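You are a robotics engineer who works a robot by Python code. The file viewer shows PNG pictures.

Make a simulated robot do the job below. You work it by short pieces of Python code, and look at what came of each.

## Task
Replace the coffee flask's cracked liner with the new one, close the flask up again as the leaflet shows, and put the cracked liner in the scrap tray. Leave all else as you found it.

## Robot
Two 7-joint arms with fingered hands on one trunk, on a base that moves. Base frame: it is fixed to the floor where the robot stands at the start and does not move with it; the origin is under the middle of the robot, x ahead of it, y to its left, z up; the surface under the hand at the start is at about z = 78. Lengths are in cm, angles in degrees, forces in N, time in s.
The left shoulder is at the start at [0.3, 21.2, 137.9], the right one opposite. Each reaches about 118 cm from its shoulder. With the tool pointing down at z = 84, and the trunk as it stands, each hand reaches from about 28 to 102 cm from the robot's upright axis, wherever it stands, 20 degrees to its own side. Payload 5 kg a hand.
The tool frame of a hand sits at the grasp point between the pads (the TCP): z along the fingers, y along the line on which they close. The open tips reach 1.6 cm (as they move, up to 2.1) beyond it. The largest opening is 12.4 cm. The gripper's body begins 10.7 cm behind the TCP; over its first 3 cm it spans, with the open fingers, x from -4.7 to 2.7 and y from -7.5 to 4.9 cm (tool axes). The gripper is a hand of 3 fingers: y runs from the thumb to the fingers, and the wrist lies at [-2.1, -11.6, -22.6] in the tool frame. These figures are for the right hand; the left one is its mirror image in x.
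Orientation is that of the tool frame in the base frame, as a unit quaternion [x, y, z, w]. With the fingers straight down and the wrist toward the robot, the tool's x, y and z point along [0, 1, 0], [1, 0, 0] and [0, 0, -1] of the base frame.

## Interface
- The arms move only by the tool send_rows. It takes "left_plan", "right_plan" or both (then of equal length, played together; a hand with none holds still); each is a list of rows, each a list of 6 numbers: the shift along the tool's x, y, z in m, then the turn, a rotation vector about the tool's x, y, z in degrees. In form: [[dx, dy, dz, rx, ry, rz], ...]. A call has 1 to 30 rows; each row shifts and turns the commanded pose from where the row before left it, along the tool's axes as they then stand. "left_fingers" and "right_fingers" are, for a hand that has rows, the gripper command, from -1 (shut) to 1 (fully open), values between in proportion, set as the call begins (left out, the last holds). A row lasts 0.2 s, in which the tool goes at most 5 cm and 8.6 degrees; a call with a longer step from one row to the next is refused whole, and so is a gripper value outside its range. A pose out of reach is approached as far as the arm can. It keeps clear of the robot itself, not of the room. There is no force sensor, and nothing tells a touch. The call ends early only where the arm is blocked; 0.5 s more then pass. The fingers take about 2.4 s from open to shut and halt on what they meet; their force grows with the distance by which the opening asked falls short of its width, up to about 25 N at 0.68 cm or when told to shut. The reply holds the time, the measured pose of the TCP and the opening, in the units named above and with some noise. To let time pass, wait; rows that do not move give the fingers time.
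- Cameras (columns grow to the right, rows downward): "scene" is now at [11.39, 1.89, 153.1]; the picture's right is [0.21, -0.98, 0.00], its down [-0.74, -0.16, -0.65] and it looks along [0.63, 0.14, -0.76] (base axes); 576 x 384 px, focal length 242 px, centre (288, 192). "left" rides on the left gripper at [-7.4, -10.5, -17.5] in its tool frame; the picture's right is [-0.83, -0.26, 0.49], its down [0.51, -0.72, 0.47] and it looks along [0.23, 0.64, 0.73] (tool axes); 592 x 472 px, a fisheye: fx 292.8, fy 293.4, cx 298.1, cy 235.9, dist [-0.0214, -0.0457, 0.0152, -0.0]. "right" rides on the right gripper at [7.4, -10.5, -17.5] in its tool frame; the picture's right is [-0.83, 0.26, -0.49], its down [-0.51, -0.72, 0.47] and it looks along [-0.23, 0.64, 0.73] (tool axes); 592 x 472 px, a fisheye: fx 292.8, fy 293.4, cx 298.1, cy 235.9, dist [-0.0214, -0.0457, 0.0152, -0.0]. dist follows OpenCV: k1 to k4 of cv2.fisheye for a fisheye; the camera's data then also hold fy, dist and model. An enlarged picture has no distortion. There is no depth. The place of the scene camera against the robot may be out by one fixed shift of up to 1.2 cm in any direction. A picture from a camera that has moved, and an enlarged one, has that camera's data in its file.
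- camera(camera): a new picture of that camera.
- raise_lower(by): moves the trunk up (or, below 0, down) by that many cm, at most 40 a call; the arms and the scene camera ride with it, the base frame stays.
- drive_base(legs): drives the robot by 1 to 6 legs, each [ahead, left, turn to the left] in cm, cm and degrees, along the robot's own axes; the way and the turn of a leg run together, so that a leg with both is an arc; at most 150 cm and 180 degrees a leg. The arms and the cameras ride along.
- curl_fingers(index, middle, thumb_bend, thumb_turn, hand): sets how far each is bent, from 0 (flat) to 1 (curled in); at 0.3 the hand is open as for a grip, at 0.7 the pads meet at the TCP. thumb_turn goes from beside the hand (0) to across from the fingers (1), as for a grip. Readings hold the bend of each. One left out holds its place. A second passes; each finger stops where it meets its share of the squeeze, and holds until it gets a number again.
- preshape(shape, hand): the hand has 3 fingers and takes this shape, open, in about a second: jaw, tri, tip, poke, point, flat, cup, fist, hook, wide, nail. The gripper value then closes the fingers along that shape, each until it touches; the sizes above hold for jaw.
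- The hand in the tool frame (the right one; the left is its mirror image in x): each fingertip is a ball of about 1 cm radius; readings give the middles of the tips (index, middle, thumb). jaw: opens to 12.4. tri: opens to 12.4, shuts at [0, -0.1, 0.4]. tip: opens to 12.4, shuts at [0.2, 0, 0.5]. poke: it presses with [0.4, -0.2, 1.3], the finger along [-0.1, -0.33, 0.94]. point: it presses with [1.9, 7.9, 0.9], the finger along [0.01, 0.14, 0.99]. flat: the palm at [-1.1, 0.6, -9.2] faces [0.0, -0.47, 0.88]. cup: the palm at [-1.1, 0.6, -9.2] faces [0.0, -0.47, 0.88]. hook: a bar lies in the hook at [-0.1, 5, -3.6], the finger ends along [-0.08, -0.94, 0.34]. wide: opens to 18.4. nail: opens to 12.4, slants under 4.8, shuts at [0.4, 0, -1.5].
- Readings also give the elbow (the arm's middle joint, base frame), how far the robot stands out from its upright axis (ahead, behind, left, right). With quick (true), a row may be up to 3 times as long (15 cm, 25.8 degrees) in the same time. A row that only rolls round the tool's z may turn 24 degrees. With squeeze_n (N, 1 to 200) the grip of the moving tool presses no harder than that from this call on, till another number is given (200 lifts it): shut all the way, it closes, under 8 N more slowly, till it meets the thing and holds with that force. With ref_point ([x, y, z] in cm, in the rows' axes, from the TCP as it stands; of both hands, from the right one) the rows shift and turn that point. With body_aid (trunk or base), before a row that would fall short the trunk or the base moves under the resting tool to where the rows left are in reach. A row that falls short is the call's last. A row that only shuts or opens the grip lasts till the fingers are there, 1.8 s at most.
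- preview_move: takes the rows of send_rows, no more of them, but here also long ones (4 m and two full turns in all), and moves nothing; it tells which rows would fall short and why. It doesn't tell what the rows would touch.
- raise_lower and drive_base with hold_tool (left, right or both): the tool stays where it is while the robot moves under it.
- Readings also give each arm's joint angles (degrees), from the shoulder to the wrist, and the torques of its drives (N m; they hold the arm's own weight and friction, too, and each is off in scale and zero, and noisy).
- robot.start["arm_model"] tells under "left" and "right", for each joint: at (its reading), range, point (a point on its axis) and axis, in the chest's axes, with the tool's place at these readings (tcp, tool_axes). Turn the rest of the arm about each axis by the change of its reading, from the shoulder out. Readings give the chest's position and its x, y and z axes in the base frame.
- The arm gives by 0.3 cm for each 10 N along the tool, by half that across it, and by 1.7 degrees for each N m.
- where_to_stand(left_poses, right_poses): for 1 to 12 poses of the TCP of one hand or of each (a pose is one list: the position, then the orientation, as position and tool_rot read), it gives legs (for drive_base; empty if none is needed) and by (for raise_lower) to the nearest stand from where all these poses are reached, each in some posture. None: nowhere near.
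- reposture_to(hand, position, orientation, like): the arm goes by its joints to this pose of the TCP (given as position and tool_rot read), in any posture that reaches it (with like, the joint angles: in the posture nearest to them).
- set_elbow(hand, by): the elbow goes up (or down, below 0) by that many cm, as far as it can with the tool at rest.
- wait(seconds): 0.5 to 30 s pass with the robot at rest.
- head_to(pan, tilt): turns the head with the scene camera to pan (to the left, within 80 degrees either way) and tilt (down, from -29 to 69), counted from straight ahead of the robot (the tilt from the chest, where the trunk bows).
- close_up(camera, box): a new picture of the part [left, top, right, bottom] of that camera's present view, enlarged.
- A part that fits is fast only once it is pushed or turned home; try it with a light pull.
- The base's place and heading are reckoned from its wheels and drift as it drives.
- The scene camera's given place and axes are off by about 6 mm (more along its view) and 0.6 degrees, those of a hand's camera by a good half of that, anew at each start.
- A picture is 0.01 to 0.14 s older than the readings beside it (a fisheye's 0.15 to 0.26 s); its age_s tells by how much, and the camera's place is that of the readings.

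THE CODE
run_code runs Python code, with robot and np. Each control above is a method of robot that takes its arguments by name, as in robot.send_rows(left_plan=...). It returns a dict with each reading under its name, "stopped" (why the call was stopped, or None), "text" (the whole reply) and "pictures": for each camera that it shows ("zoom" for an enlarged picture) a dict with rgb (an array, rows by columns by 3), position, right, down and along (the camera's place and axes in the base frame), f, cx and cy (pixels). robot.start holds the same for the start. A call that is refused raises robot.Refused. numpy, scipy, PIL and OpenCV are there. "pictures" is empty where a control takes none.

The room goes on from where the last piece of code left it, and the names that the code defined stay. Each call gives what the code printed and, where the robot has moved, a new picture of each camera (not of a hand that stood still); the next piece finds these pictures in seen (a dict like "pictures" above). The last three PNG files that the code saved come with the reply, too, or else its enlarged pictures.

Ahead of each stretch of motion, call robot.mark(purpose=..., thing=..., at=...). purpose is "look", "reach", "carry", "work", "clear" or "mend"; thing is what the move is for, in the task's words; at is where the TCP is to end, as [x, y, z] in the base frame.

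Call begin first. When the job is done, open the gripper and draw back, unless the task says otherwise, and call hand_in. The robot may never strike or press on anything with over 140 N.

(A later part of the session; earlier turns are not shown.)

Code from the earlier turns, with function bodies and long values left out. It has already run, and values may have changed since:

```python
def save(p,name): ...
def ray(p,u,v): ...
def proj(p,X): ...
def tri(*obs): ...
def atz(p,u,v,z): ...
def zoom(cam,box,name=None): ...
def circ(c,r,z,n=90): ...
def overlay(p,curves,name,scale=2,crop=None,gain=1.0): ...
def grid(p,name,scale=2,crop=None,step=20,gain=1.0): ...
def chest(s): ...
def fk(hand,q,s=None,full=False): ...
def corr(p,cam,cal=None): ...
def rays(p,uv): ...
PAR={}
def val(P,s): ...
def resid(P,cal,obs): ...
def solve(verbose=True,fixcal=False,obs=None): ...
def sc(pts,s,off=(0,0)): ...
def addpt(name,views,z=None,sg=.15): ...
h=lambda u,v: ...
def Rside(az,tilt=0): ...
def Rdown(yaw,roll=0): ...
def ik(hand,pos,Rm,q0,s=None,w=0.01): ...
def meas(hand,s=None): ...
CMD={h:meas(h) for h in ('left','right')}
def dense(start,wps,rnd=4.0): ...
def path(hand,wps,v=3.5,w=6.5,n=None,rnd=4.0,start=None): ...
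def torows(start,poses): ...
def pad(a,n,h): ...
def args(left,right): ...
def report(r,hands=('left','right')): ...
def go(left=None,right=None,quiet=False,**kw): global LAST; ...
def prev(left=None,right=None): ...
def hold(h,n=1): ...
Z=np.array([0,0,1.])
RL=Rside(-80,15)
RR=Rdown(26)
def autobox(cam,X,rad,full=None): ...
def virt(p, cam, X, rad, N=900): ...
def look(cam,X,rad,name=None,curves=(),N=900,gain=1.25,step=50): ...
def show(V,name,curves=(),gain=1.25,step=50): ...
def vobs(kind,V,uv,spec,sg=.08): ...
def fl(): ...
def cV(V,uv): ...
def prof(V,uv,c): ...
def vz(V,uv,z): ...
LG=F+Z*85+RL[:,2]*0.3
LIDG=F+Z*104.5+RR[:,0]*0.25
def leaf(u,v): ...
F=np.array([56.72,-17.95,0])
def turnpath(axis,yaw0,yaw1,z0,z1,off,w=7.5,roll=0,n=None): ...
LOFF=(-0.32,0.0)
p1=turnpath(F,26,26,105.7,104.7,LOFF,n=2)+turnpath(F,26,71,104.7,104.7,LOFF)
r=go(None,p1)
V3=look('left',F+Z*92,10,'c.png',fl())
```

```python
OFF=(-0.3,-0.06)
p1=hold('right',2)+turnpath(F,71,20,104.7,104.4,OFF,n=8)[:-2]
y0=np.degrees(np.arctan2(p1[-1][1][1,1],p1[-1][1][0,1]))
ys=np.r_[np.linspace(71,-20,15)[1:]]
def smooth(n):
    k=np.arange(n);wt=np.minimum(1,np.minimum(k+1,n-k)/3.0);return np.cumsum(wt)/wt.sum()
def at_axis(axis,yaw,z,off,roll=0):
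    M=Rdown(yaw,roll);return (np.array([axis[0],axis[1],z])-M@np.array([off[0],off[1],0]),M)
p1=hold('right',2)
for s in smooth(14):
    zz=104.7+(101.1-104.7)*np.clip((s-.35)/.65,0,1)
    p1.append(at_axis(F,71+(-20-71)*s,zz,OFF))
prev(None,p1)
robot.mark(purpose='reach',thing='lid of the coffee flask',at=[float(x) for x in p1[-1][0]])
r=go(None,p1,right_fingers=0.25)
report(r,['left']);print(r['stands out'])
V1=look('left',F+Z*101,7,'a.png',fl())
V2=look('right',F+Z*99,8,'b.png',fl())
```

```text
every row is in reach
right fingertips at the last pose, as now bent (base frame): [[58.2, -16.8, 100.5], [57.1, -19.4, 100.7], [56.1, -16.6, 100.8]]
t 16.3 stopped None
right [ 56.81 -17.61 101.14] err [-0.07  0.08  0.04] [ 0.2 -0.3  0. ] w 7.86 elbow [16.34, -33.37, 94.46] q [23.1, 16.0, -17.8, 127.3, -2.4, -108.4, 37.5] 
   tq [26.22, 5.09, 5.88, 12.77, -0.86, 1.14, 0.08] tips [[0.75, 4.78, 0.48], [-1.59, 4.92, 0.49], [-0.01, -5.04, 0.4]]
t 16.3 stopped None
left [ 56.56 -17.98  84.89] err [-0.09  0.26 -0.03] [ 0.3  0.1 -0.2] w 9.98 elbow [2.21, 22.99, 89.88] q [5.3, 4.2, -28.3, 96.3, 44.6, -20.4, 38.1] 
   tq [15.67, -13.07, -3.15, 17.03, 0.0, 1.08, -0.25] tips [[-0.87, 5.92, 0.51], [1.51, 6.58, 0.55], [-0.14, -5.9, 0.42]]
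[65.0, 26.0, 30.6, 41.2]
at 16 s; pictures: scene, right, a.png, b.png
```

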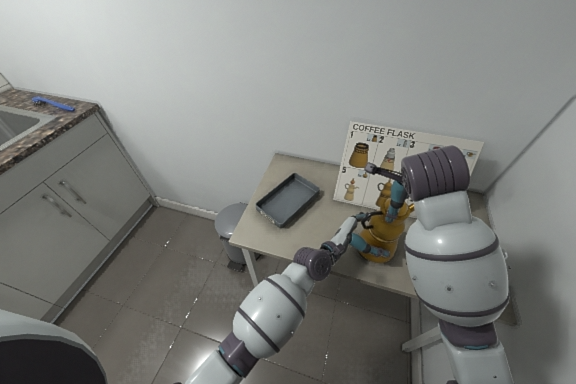

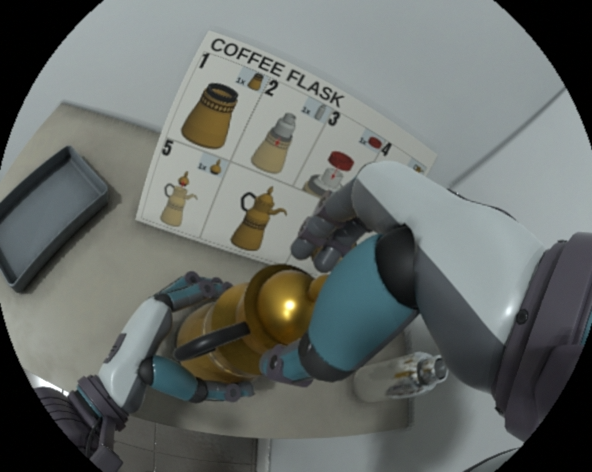

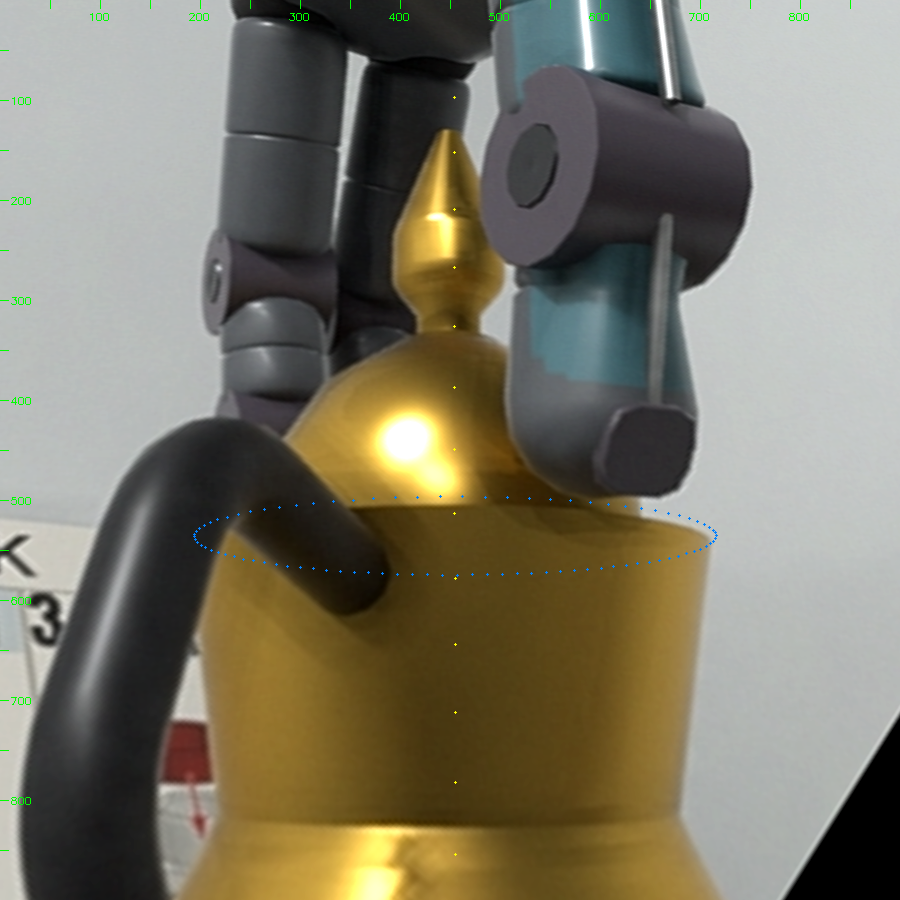

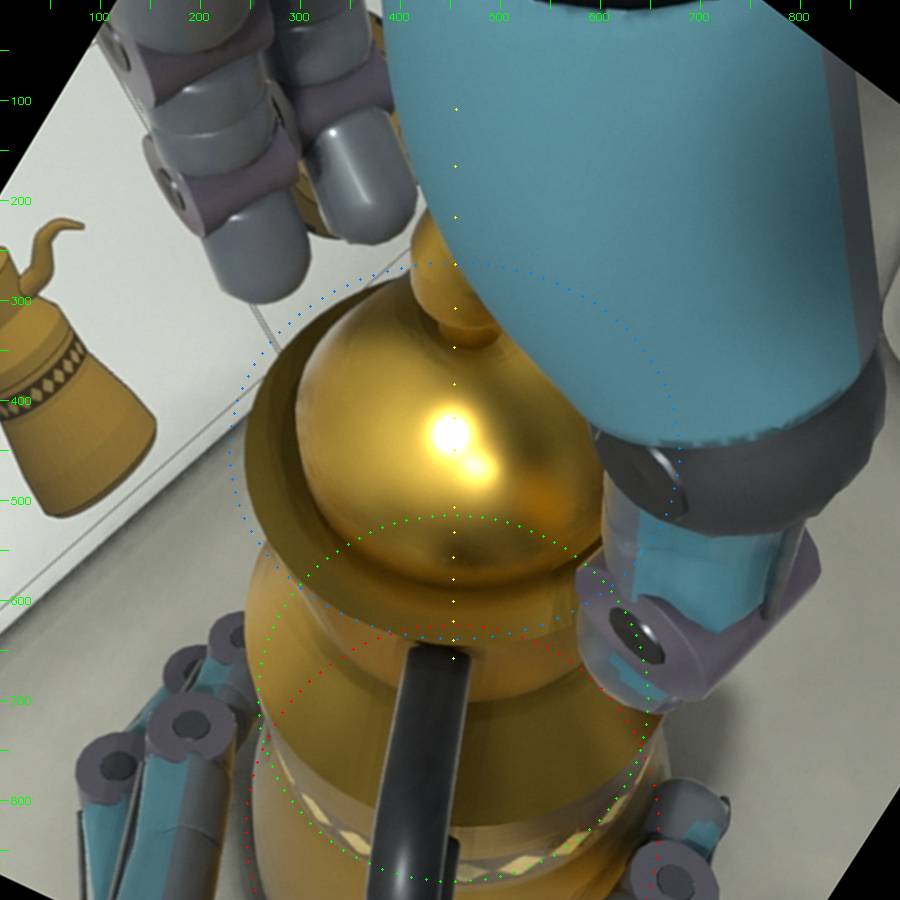

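```python
robot.mark(purpose='work',thing='lid of the coffee flask',at=[float(x) for x in at_axis(F,15,101.0,OFF)[0]])
r=go(None,[at_axis(F,-20,100.95,OFF)]*1,right_fingers=-1,squeeze_n=25)
if r['right_width']>6.2: r=go(None,hold('right'),right_fingers=-1)
Va=look('left',F+Z*101,7,'a.png',fl())
if 4.8<r['right_width']<6.2:
    r=go(None,turnpath(F,-20,15,100.95,101.0,OFF,w=6))
    report(r,['left'])
Vb=look('left',F+Z*101,7,'b.png',fl())
V2=look('right',F+Z*99,8,'c.png',fl())
```

```text
t 17.0 stopped None
right [ 56.89 -17.61 100.96] err [0.01 0.08 0.01] [ 0.1 -0.2  0.2] w 6.88 elbow [16.34, -33.37, 94.46] q [23.0, 16.0, -17.8, 127.2, -2.4, -108.2, 37.4] 
   tq [25.29, 5.01, 6.1, 12.84, -0.83, 1.28, 0.15] tips [[0.78, 4.27, 0.56], [-1.52, 4.3, 0.47], [0.03, -4.47, 0.36]]
t 17.7 stopped None
right [ 56.84 -17.68 100.99] err [-0.04  0.01  0.04] [ 0.1 -0.3  0.2] w 5.68 elbow [16.34, -33.37, 94.46] q [23.1, 16.0, -17.8, 127.2, -2.4, -108.2, 37.4] 
   tq [22.95, 4.2, 5.54, 11.48, -0.47, 0.83, 0.09] tips [[0.81, 3.48, 0.45], [-1.5, 3.85, 0.52], [0.05, -3.99, 0.24]]
t 19.8 stopped None
right [ 56.72 -17.36 101.12] err [0.02 0.28 0.12] [ 0.3 -0.5 -0.2] w 5.11 elbow [15.28, -39.97, 96.15] q [22.1, 24.0, -13.0, 126.7, 25.2, -95.2, 13.6] 
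   tq [22.52, 11.2, 9.25, 10.11, -1.07, 0.41, -0.16] tips [[0.93, 3.27, 0.5], [-1.5, 3.77, 0.55], [-0.1, -3.71, 0.3]]
t 19.8 stopped None
left [ 56.54 -18.09  85.01] err [-0.11  0.15  0.09] [0.2 0.1 0.1] w 10.01 elbow [2.04, 22.64, 90.03] q [5.1, 3.8, -28.0, 96.3, 44.1, -20.3, 38.1] 
   tq [14.88, -11.31, -1.52, 18.88, -0.18, 0.67, -0.01] tips [[-0.87, 5.92, 0.51], [1.48, 6.5, 0.39], [-0.14, -5.9, 0.42]]
at 20 s; pictures: scene, right, a.png, b.png, c.png
```

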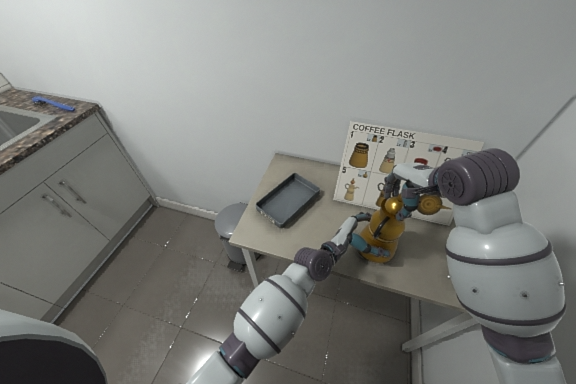

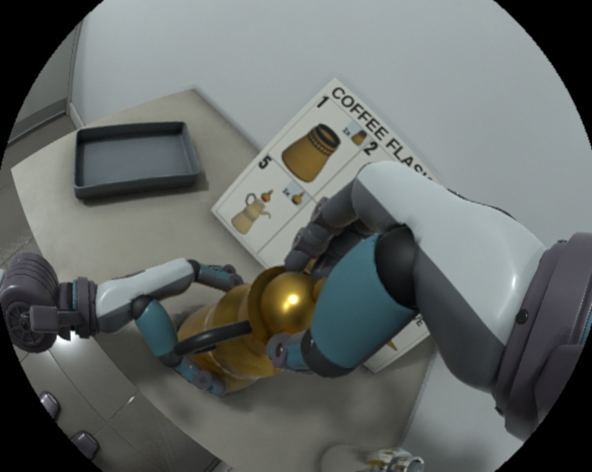

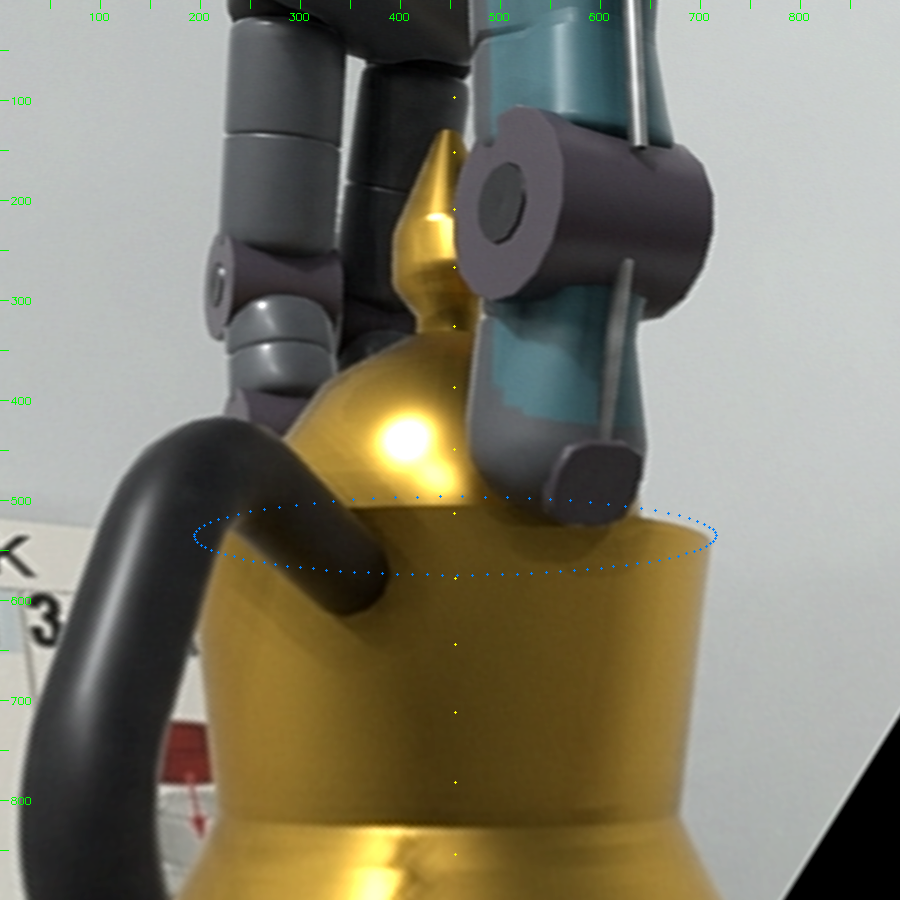

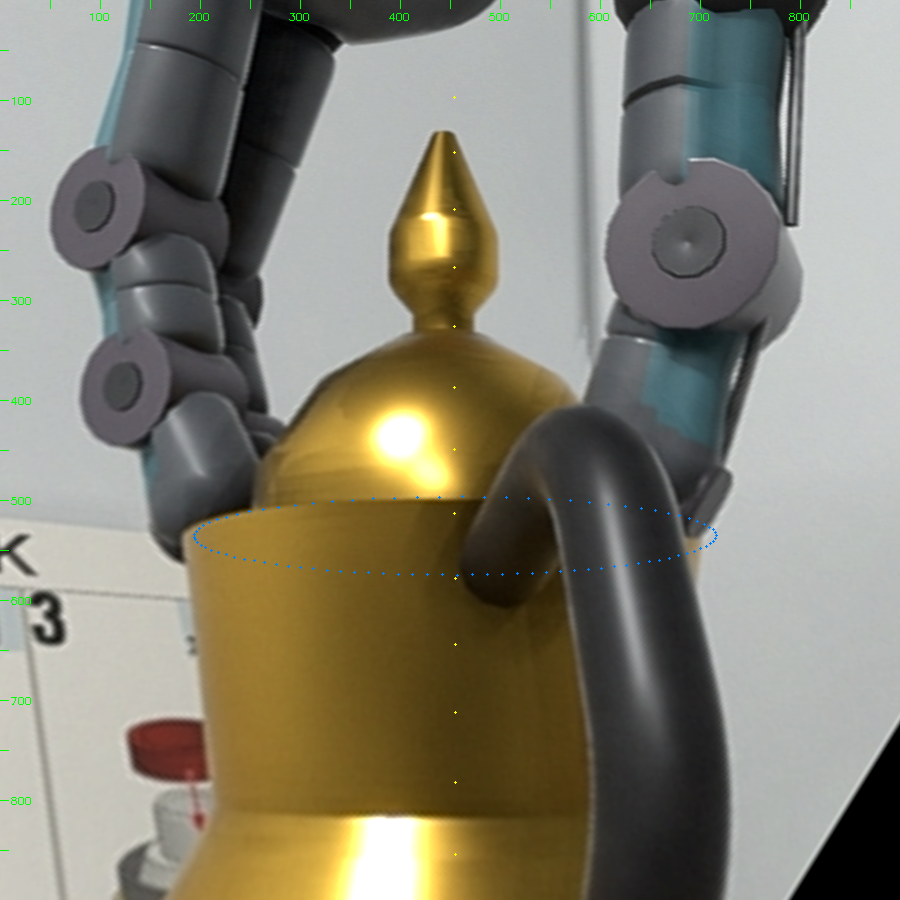

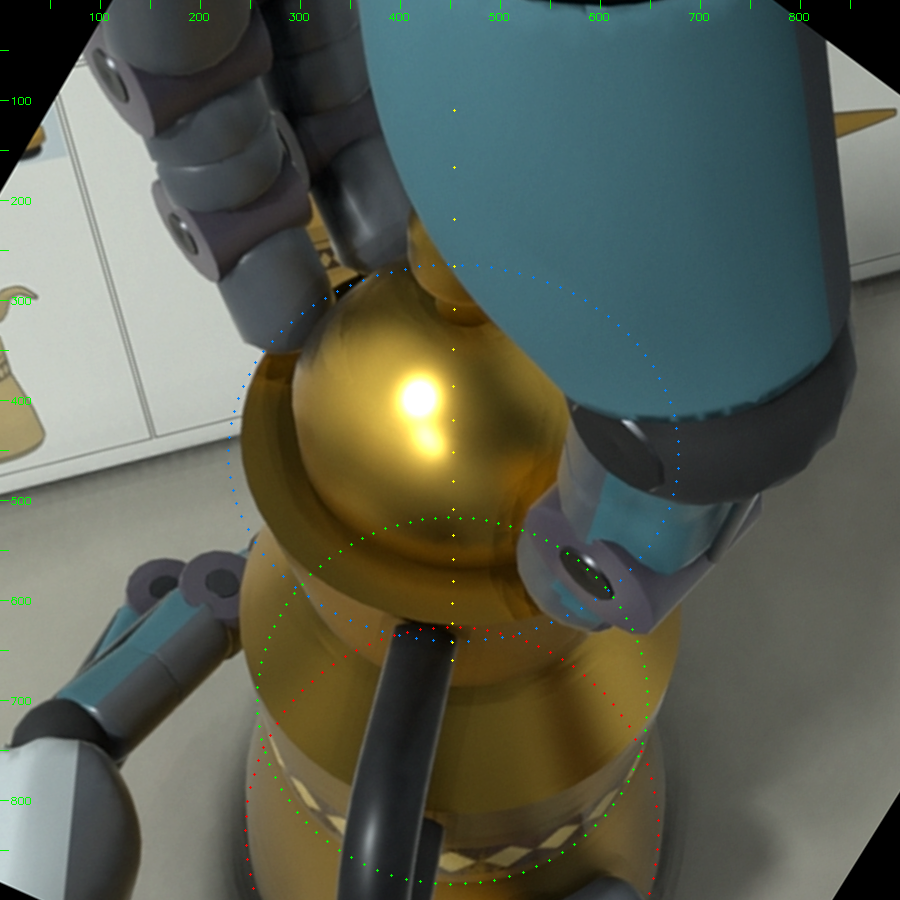

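```python
V3b=look('left',F+Z*92,10,'a.png',fl())
show(V3,'b.png',fl())
V4=look('left',F+Z*90.5,5.5,'c.png',fl(),gain=1.6)
```

```text
at 20 s; pictures: a.png, b.png, c.png
```

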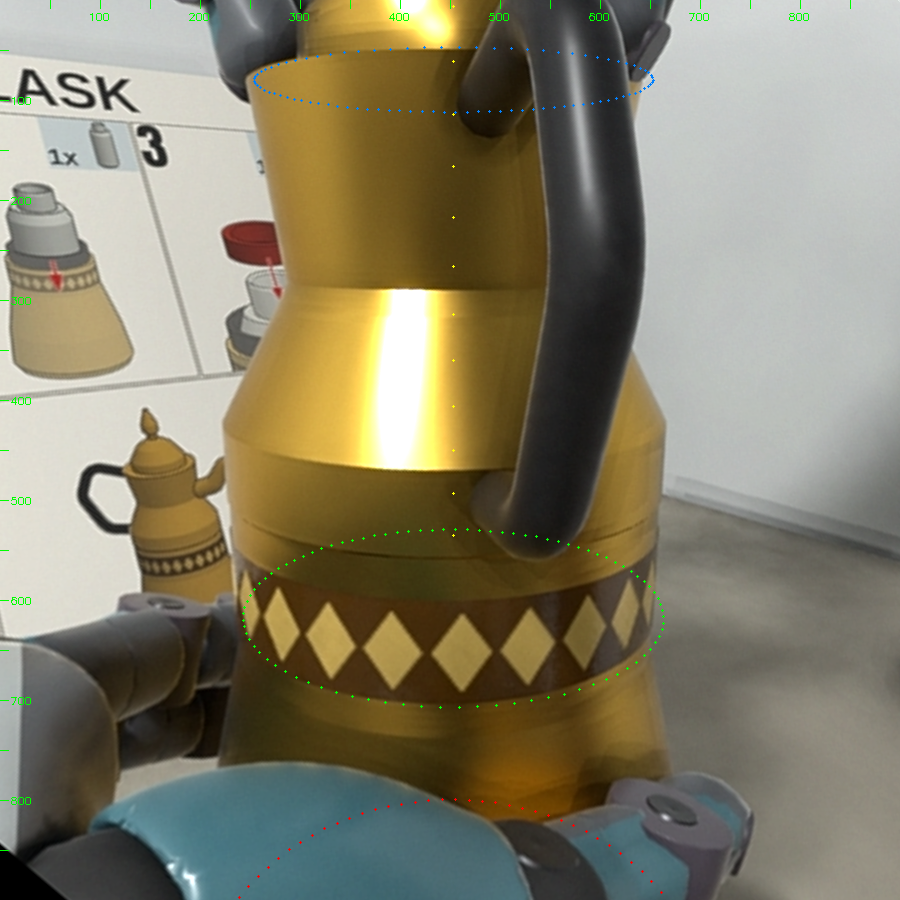

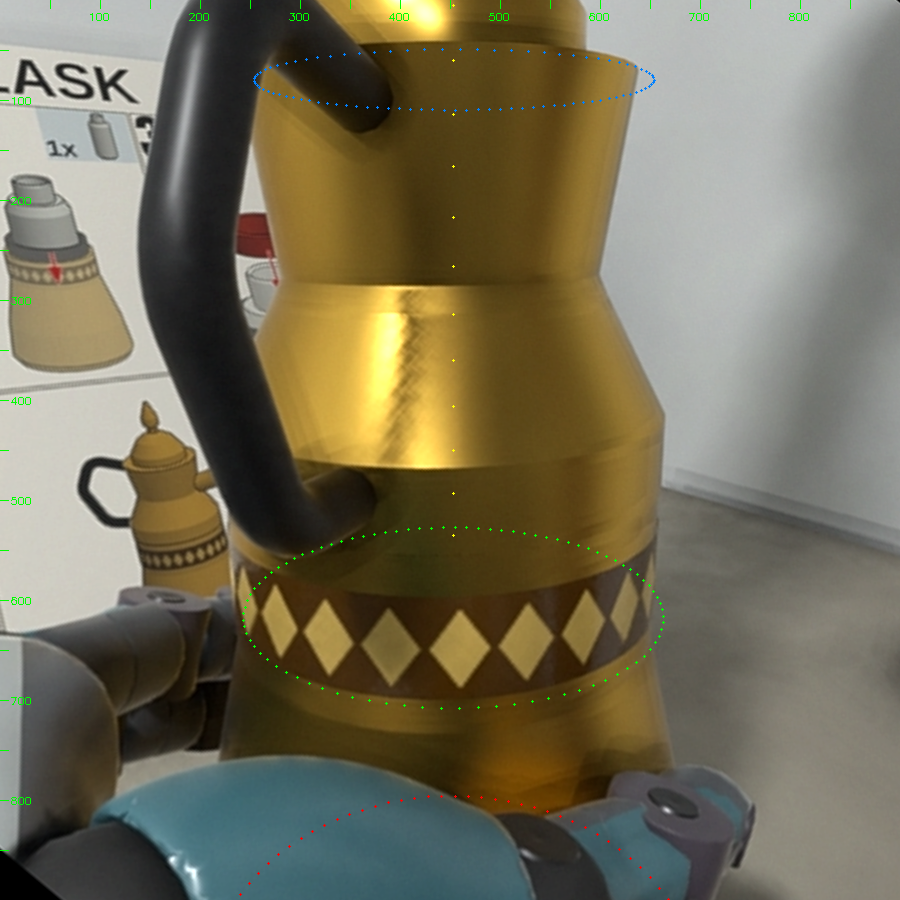

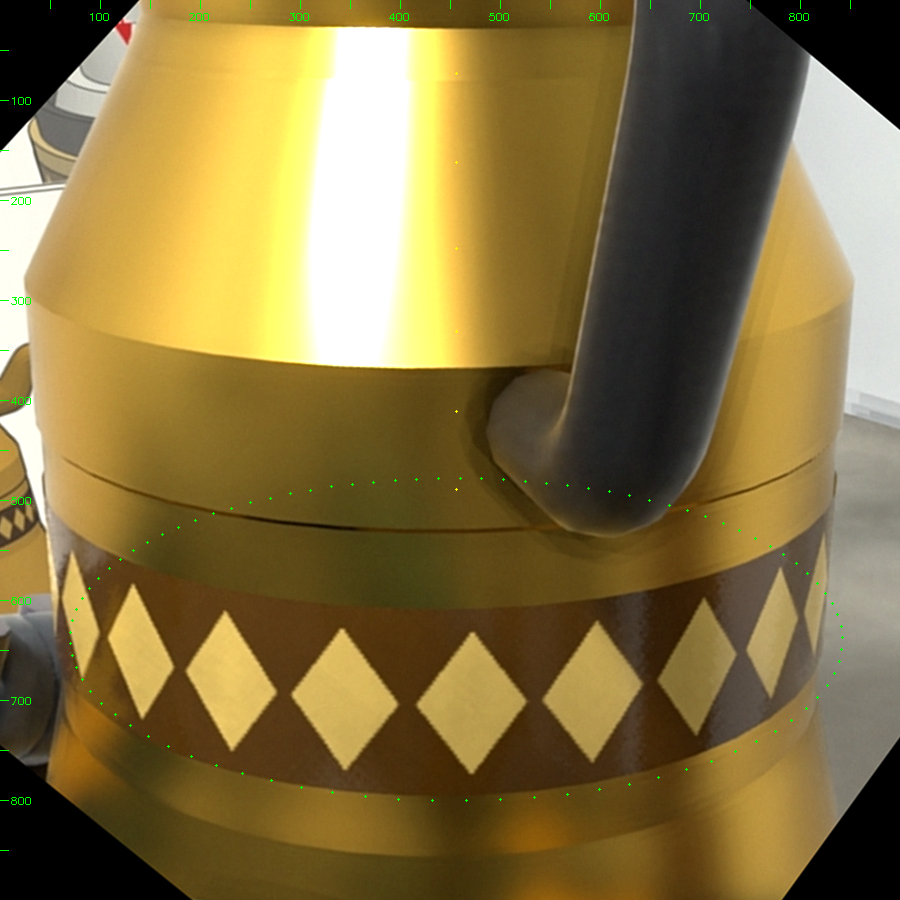

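```python
F=np.array([56.75,-17.85,0])
tgt=at_axis(F,15,104.05,(-0.32,0))
robot.mark(purpose='reach',thing='lid of the coffee flask',at=[float(x) for x in tgt[0]])
r=go(None,hold('right',1)+path('right',[tgt],n=4),right_fingers=0.0)
V1=look('left',F+Z*102,6,'a.png',fl())
V2=look('right',F+Z*101,7,'b.png',fl())
```

```text
t 22.0 stopped None
right [ 56.54 -17.46 103.95] err [-0.13  0.08 -0.1 ] [0.2 0.  0. ] w 6.26 elbow [17.32, -39.97, 97.06] q [25.1, 24.0, -12.7, 127.7, 27.0, -99.5, 14.4] 
   tq [25.87, 9.1, 8.06, 11.52, -0.17, 1.31, 0.1] tips [[0.94, 4.06, 0.45], [-1.51, 4.16, 0.47], [-0.02, -4.2, 0.48]]
at 22 s; pictures: scene, right, a.png, b.png
```

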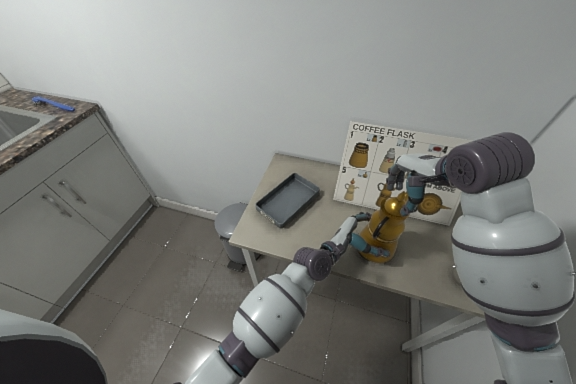

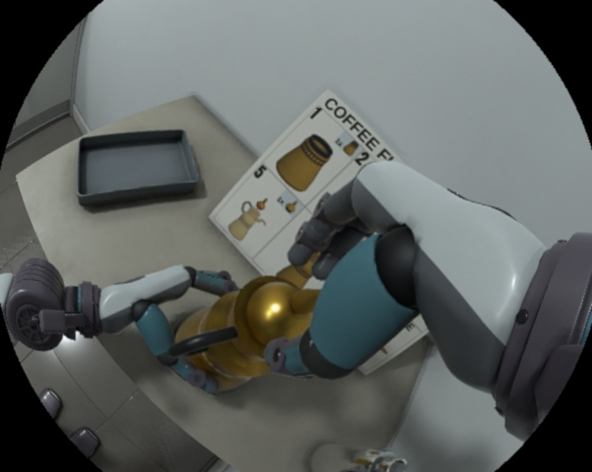

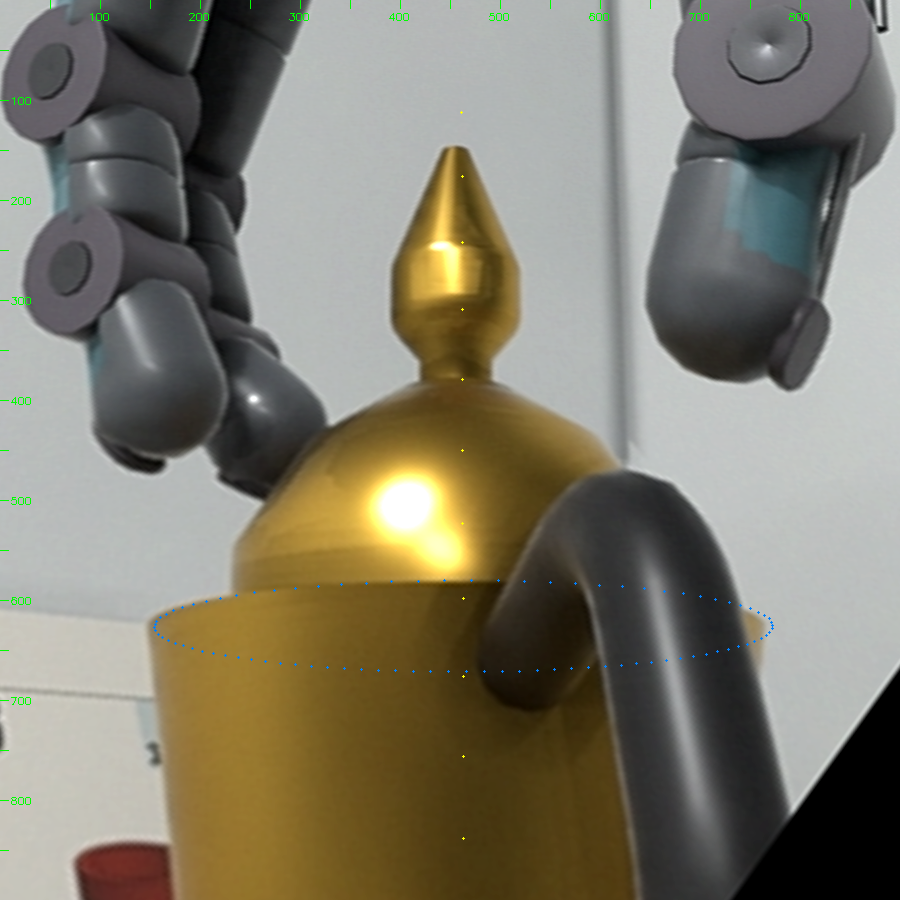

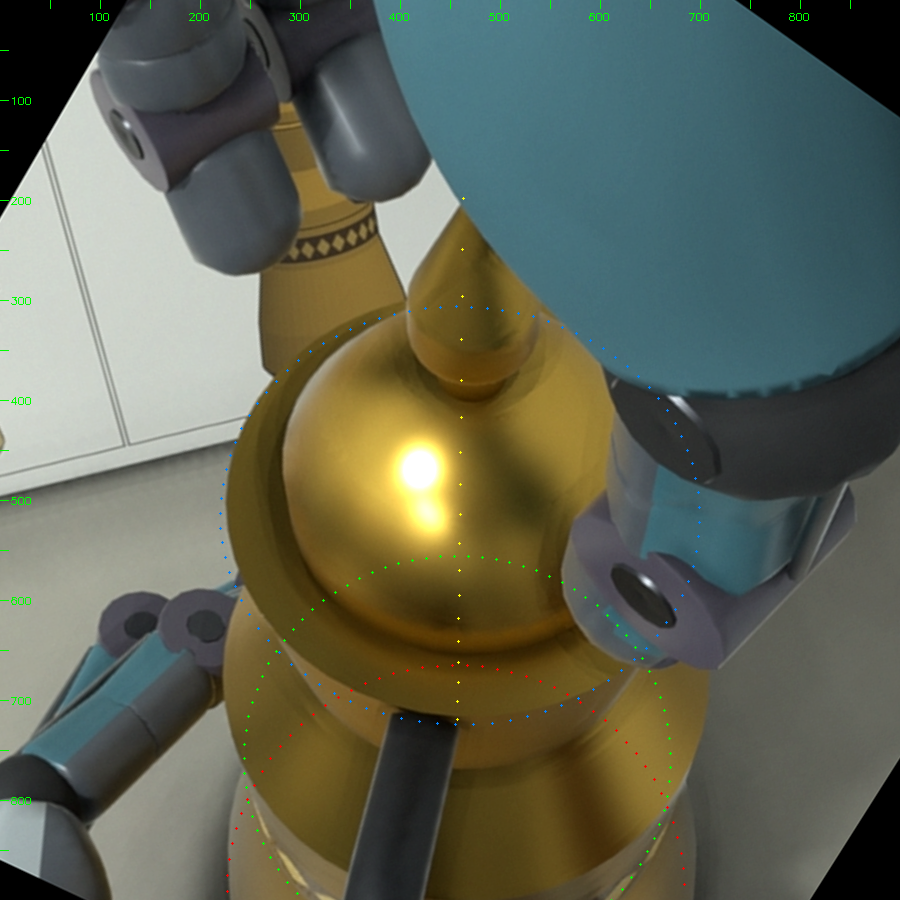

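```python
def shut(hand,n=1,**kw):
    a={hand:hold(hand,n)};return go(a.get('left'),a.get('right'),**{hand+'_fingers':-1},**kw)
tgt=at_axis(F,15,104.1,(-0.32,0))
r=go(None,[tgt]*6,right_fingers=-1,squeeze_n=200)
robot.mark(purpose='work',thing='lid of the coffee flask',at=[float(x) for x in tgt[0]+Z*1.6])
for up,dn in ((0.9,0.45),(1.25,0.7),(1.55,0.9)):
    r=go(path('left',[(LG-Z*dn,RL)],n=3),path('right',[(tgt[0]+Z*up,tgt[1])],n=3))
    if r['right_position'][2]-CMD['right'][0][2]>-0.3: print('free');break
V1=look('left',F+Z*102,6,'a.png',fl())
```

```text
t 25.8 stopped None
right [ 56.54 -17.28 104.26] err [-0.13  0.26  0.16] [ 0.4 -0.6  0.1] w 0.51 elbow [17.4, -39.92, 97.09] q [25.0, 23.9, -12.6, 128.0, 27.0, -98.9, 14.4] 
   tq [23.93, 11.17, 9.04, 8.56, -1.27, 0.17, -0.14] tips [[0.57, 0.7, 0.4], [-1.58, 1.11, 0.23], [-0.2, -1.52, 0.38]]
t 26.9 stopped None
left [ 56.64 -18.29  85.06] err [-0.01 -0.05  0.59] [ 0.1 -0.4 -0.2] w 10.0 elbow [2.63, 23.1, 90.1] q [5.6, 4.4, -28.6, 96.0, 45.0, -19.7, 37.7] 
   tq [11.76, -7.9, 0.25, 12.27, -0.82, -0.32, -0.24] tips [[-0.87, 5.92, 0.51], [1.56, 6.57, 0.58], [-0.26, -5.9, 0.34]]
right [ 56.86 -17.6  104.36] err [ 0.19 -0.06 -0.64] [ 0.2 -0.1 -0. ] w 0.47 elbow [17.95, -39.86, 97.15] q [25.5, 24.0, -12.6, 127.9, 27.2, -99.8, 14.5] 
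   tq [37.38, 8.71, 12.18, 18.64, -0.49, 2.95, 0.36] tips [[0.52, 0.85, 0.47], [-1.58, 1.22, 0.43], [-0.14, -1.57, 0.34]]
t 27.9 stopped None
left [ 56.94 -18.2   85.04] err [0.29 0.04 0.82] [-0.1 -0.7 -0.1] w 9.97 elbow [2.71, 23.26, 90.05] q [5.8, 4.5, -28.9, 95.8, 45.3, -19.1, 37.5] 
   tq [5.08, -7.32, -0.88, 9.05, -1.62, -1.68, -0.37] tips [[-0.96, 5.96, 0.48], [1.4, 6.51, 0.48], [-0.39, -5.92, 0.36]]
right [ 56.7  -17.49 104.59] err [ 0.03  0.05 -0.76] [ 0.1  0.1 -0. ] w 0.4 elbow [18.28, -39.86, 97.37] q [25.8, 23.9, -12.7, 127.9, 27.3, -100.3, 14.7] 
   tq [42.52, 7.32, 14.19, 21.7, -0.35, 4.08, 0.47] tips [[0.52, 0.85, 0.47], [-1.58, 1.22, 0.43], [-0.08, -1.5, 0.42]]
t 28.9 stopped None
left [ 56.79 -18.19  84.85] err [0.14 0.05 0.83] [-0.  -0.9 -0. ] w 9.98 elbow [2.8, 23.5, 90.04] q [5.9, 4.7, -29.2, 95.5, 45.7, -18.5, 37.3] 
   tq [5.01, -5.76, -0.66, 5.36, -1.88, -2.64, -0.73] tips [[-1.15, 5.86, 0.53], [1.4, 6.51, 0.48], [-0.58, -6.02, 0.39]]
right [ 56.68 -17.54 104.71] err [ 0.01  0.   -0.94] [ 0.1  0.2 -0. ] w 0.37 elbow [17.95, -39.83, 97.29] q [26.1, 23.9, -12.6, 127.8, 27.5, -100.7, 14.7] 
   tq [44.86, 8.16, 15.28, 23.35, -0.42, 4.52, 0.49] tips [[0.56, 0.87, 0.47], [-1.64, 1.37, 0.45], [0.0, -1.41, 0.3]]
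at 29 s; pictures: scene, right, left, a.png
```

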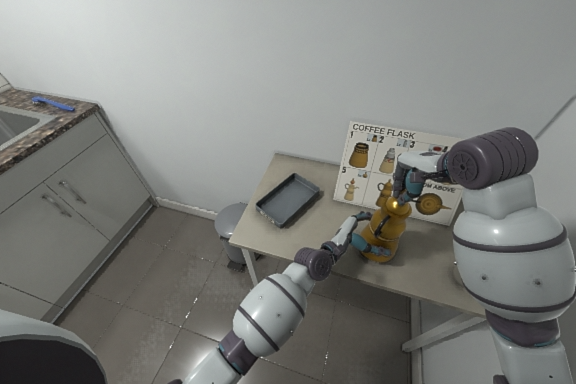

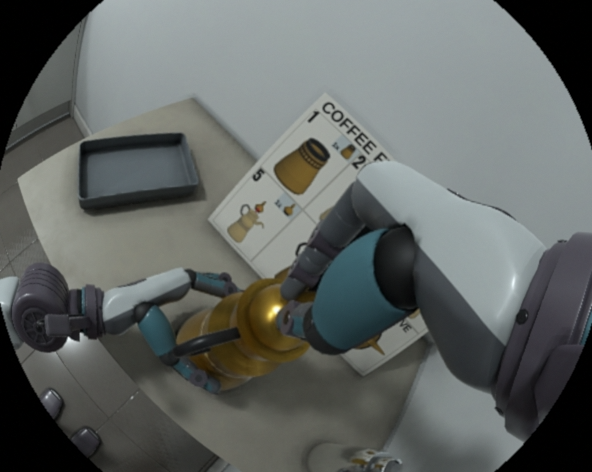

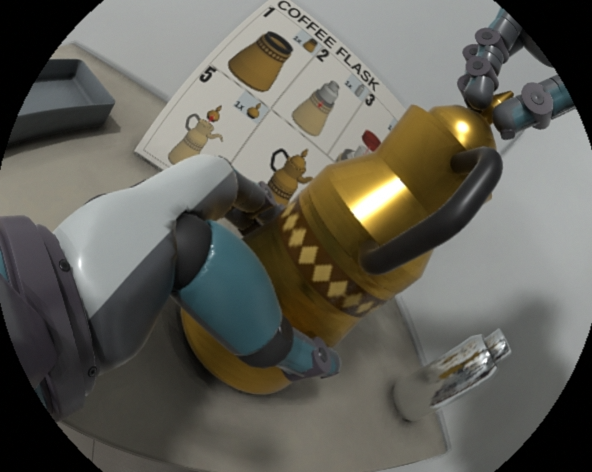

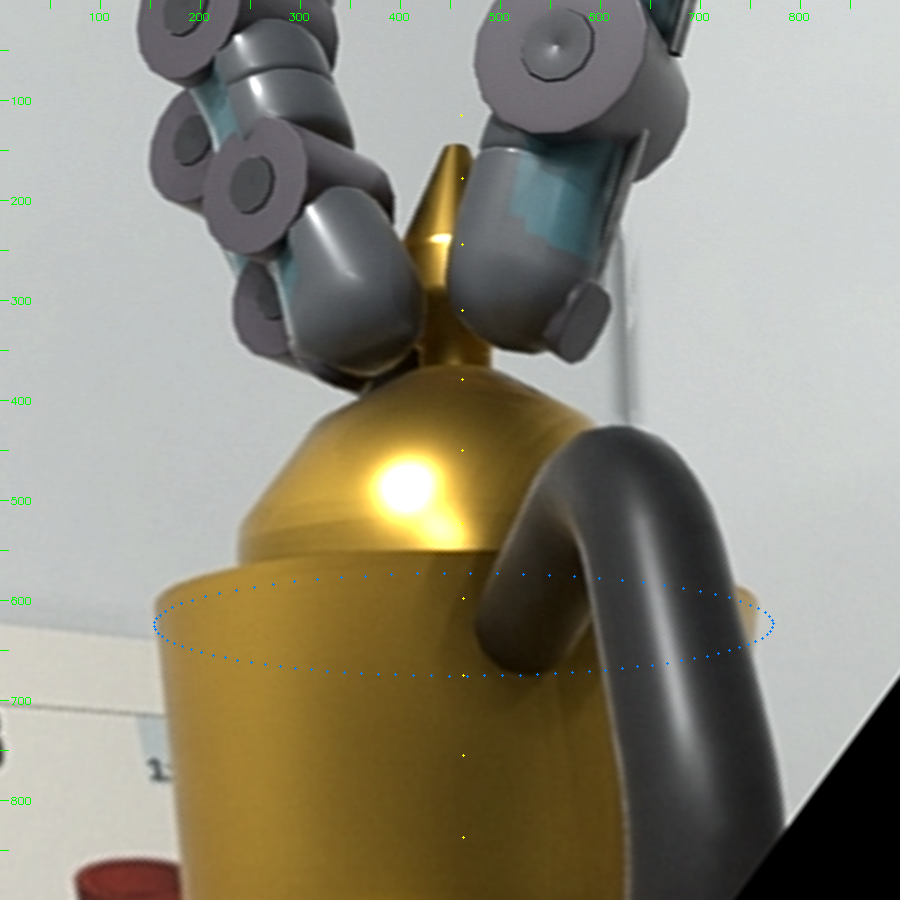

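```python
F=np.array([56.8,-17.9,0])
robot.mark(purpose='work',thing='lid of the coffee flask',at=[float(x) for x in at_axis(F,70,104.4,(-0.32,0))[0]])
pr=turnpath(F,15,15,105.65,104.35,(-0.32,0),n=3)+turnpath(F,15,70,104.35,104.42,(-0.32,0),w=7)
pl=path('left',[(LG,RL)],n=3)
r=go(pl,pr);print(r['stands out'])
V1=look('left',F+Z*102,6,'a.png',fl())
V4=look('left',F+Z*90.5,5.5,'c.png',fl(),gain=1.6)
```

```text
t 31.8 stopped None
left [ 56.65 -18.15  84.87] err [-0.    0.09 -0.05] [ 0.3 -0.1  0.1] w 10.02 elbow [2.22, 22.68, 89.78] q [5.3, 4.0, -28.2, 96.1, 44.4, -20.2, 38.0] 
   tq [13.6, -12.01, -3.15, 19.3, 0.11, 0.52, -0.16] tips [[-0.86, 5.93, 0.51], [1.5, 6.52, 0.48], [-0.41, -5.75, 0.44]]
right [ 56.49 -17.75 104.39] err [-0.01  0.04 -0.03] [ 0.5 -0.1  0.1] w 0.44 elbow [20.97, -45.24, 102.12] q [32.2, 31.2, -13.1, 114.5, 67.6, -96.7, -31.5] 
   tq [32.78, 12.6, 11.28, 11.31, 0.8, 1.63, 0.07] tips [[0.56, 0.87, 0.47], [-1.59, 1.29, 0.4], [0.09, -1.41, 0.33]]
[65.1, 26.0, 30.4, 54.3]
at 32 s; pictures: scene, right, a.png, c.png
```

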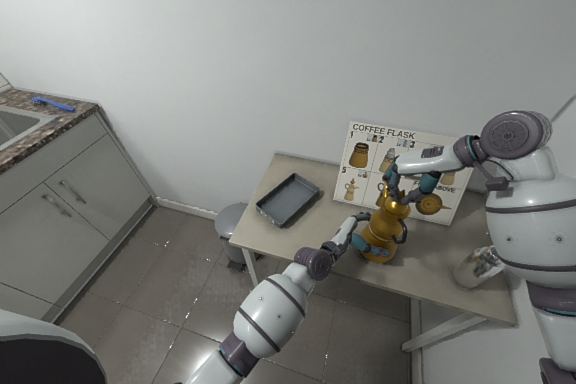

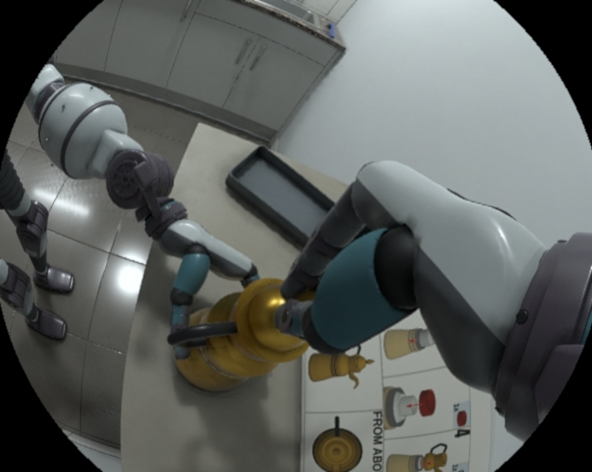

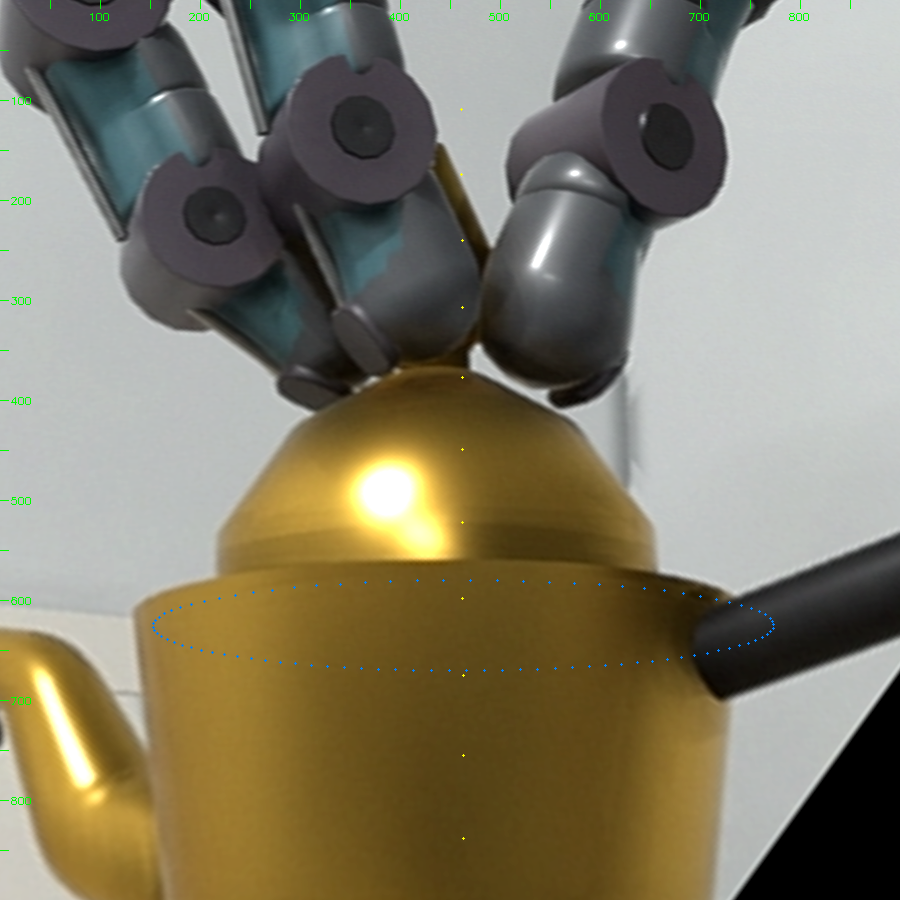

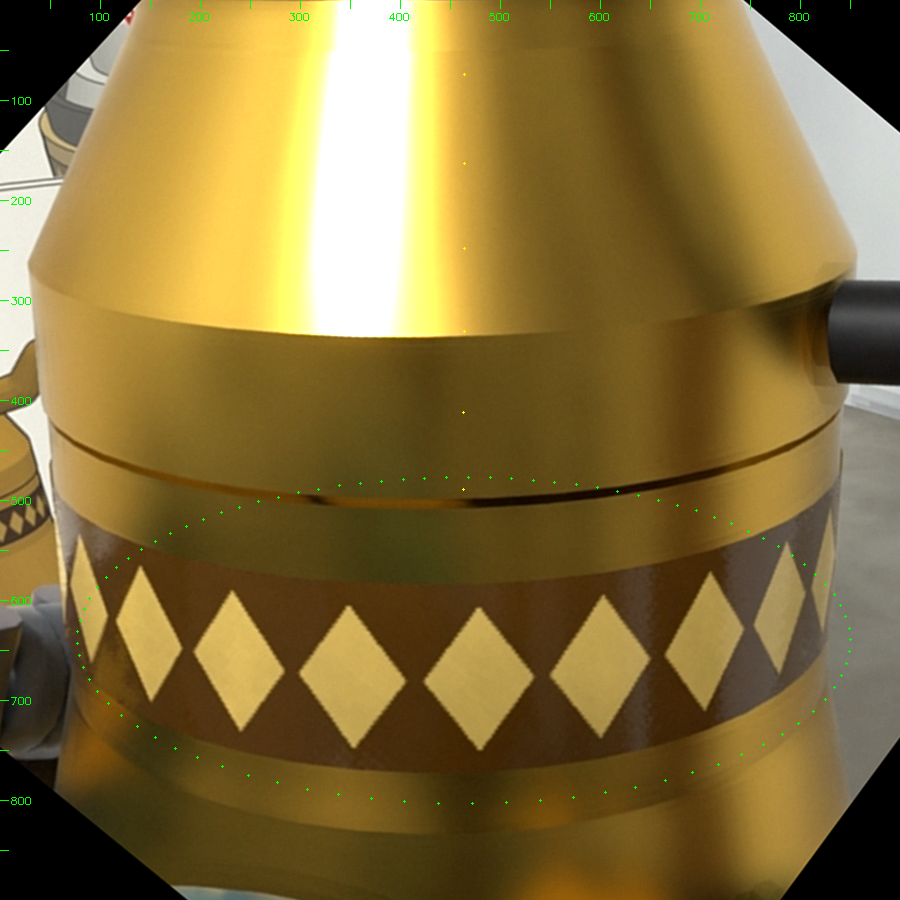

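```python
F=np.array([56.8,-17.9,0]);KO=(-0.32,0)
LG=LG-Z*0.2
robot.mark(purpose='work',thing='upper part of the coffee flask',at=[float(x) for x in at_axis(F,25,104.4,KO)[0]])
pr=[at_axis(F,70,104.3,KO)]*2+turnpath(F,70,-25,104.3,104.3,KO,w=8)
r=go(path('left',[(LG,RL)],n=2),pr,right_fingers=-0.35)
r=go(None,hold('right',4),right_fingers=-1)
r=go(None,turnpath(F,-25,27,104.3,104.4,KO,w=8))
V2=look('right',F+Z*96,13,'a.png',fl())
V3=look('left',F+Z*88,12,'b.png',fl())
```

```text
t 35.5 stopped None
left [ 56.53 -18.01  84.83] err [-0.12  0.23  0.11] [ 0.2 -0.8 -0.1] w 9.99 elbow [2.45, 23.05, 90.15] q [5.6, 4.6, -28.9, 95.7, 45.1, -19.0, 37.4] 
   tq [12.5, -13.33, -1.03, 18.44, 0.18, 0.46, 0.53] tips [[-0.86, 5.93, 0.51], [1.53, 6.5, 0.34], [-0.41, -5.75, 0.44]]
right [ 56.86 -17.57 104.39] err [-0.08  0.04  0.09] [ 0.1  0.1 -0.2] w 3.98 elbow [19.69, -32.31, 95.45] q [27.1, 15.1, -18.9, 127.9, -4.7, -115.3, 40.6] 
   tq [26.93, 4.13, 6.38, 11.63, -0.76, 1.24, 0.2] tips [[0.86, 3.08, 0.45], [-1.6, 2.99, 0.5], [0.02, -3.04, 0.44]]
t 37.8 stopped None
right [ 56.82 -17.55 104.31] err [-0.12  0.06  0.01] [-0.2  0.  -0.2] w 1.02 elbow [19.44, -32.75, 95.64] q [27.1, 15.2, -19.1, 127.8, -4.9, -115.2, 40.5] 
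   tq [27.62, 4.15, 6.26, 12.97, -0.93, 1.13, 0.2] tips [[0.78, 0.76, 0.38], [-1.54, 1.46, 0.38], [-0.05, -1.62, 0.31]]
t 40.1 stopped None
right [ 56.43 -17.51 104.4 ] err [-0.22  0.1   0.  ] [-0.2 -0.3  0.1] w 0.77 elbow [17.72, -41.3, 97.93] q [25.7, 25.6, -11.2, 126.1, 36.2, -97.2, 4.4] 
   tq [26.88, 9.23, 8.48, 11.51, 0.34, 1.25, 0.24] tips [[0.92, 0.67, 0.42], [-1.58, 1.24, 0.39], [0.1, -1.43, 0.28]]
at 40 s; pictures: scene, right, a.png, b.png
```

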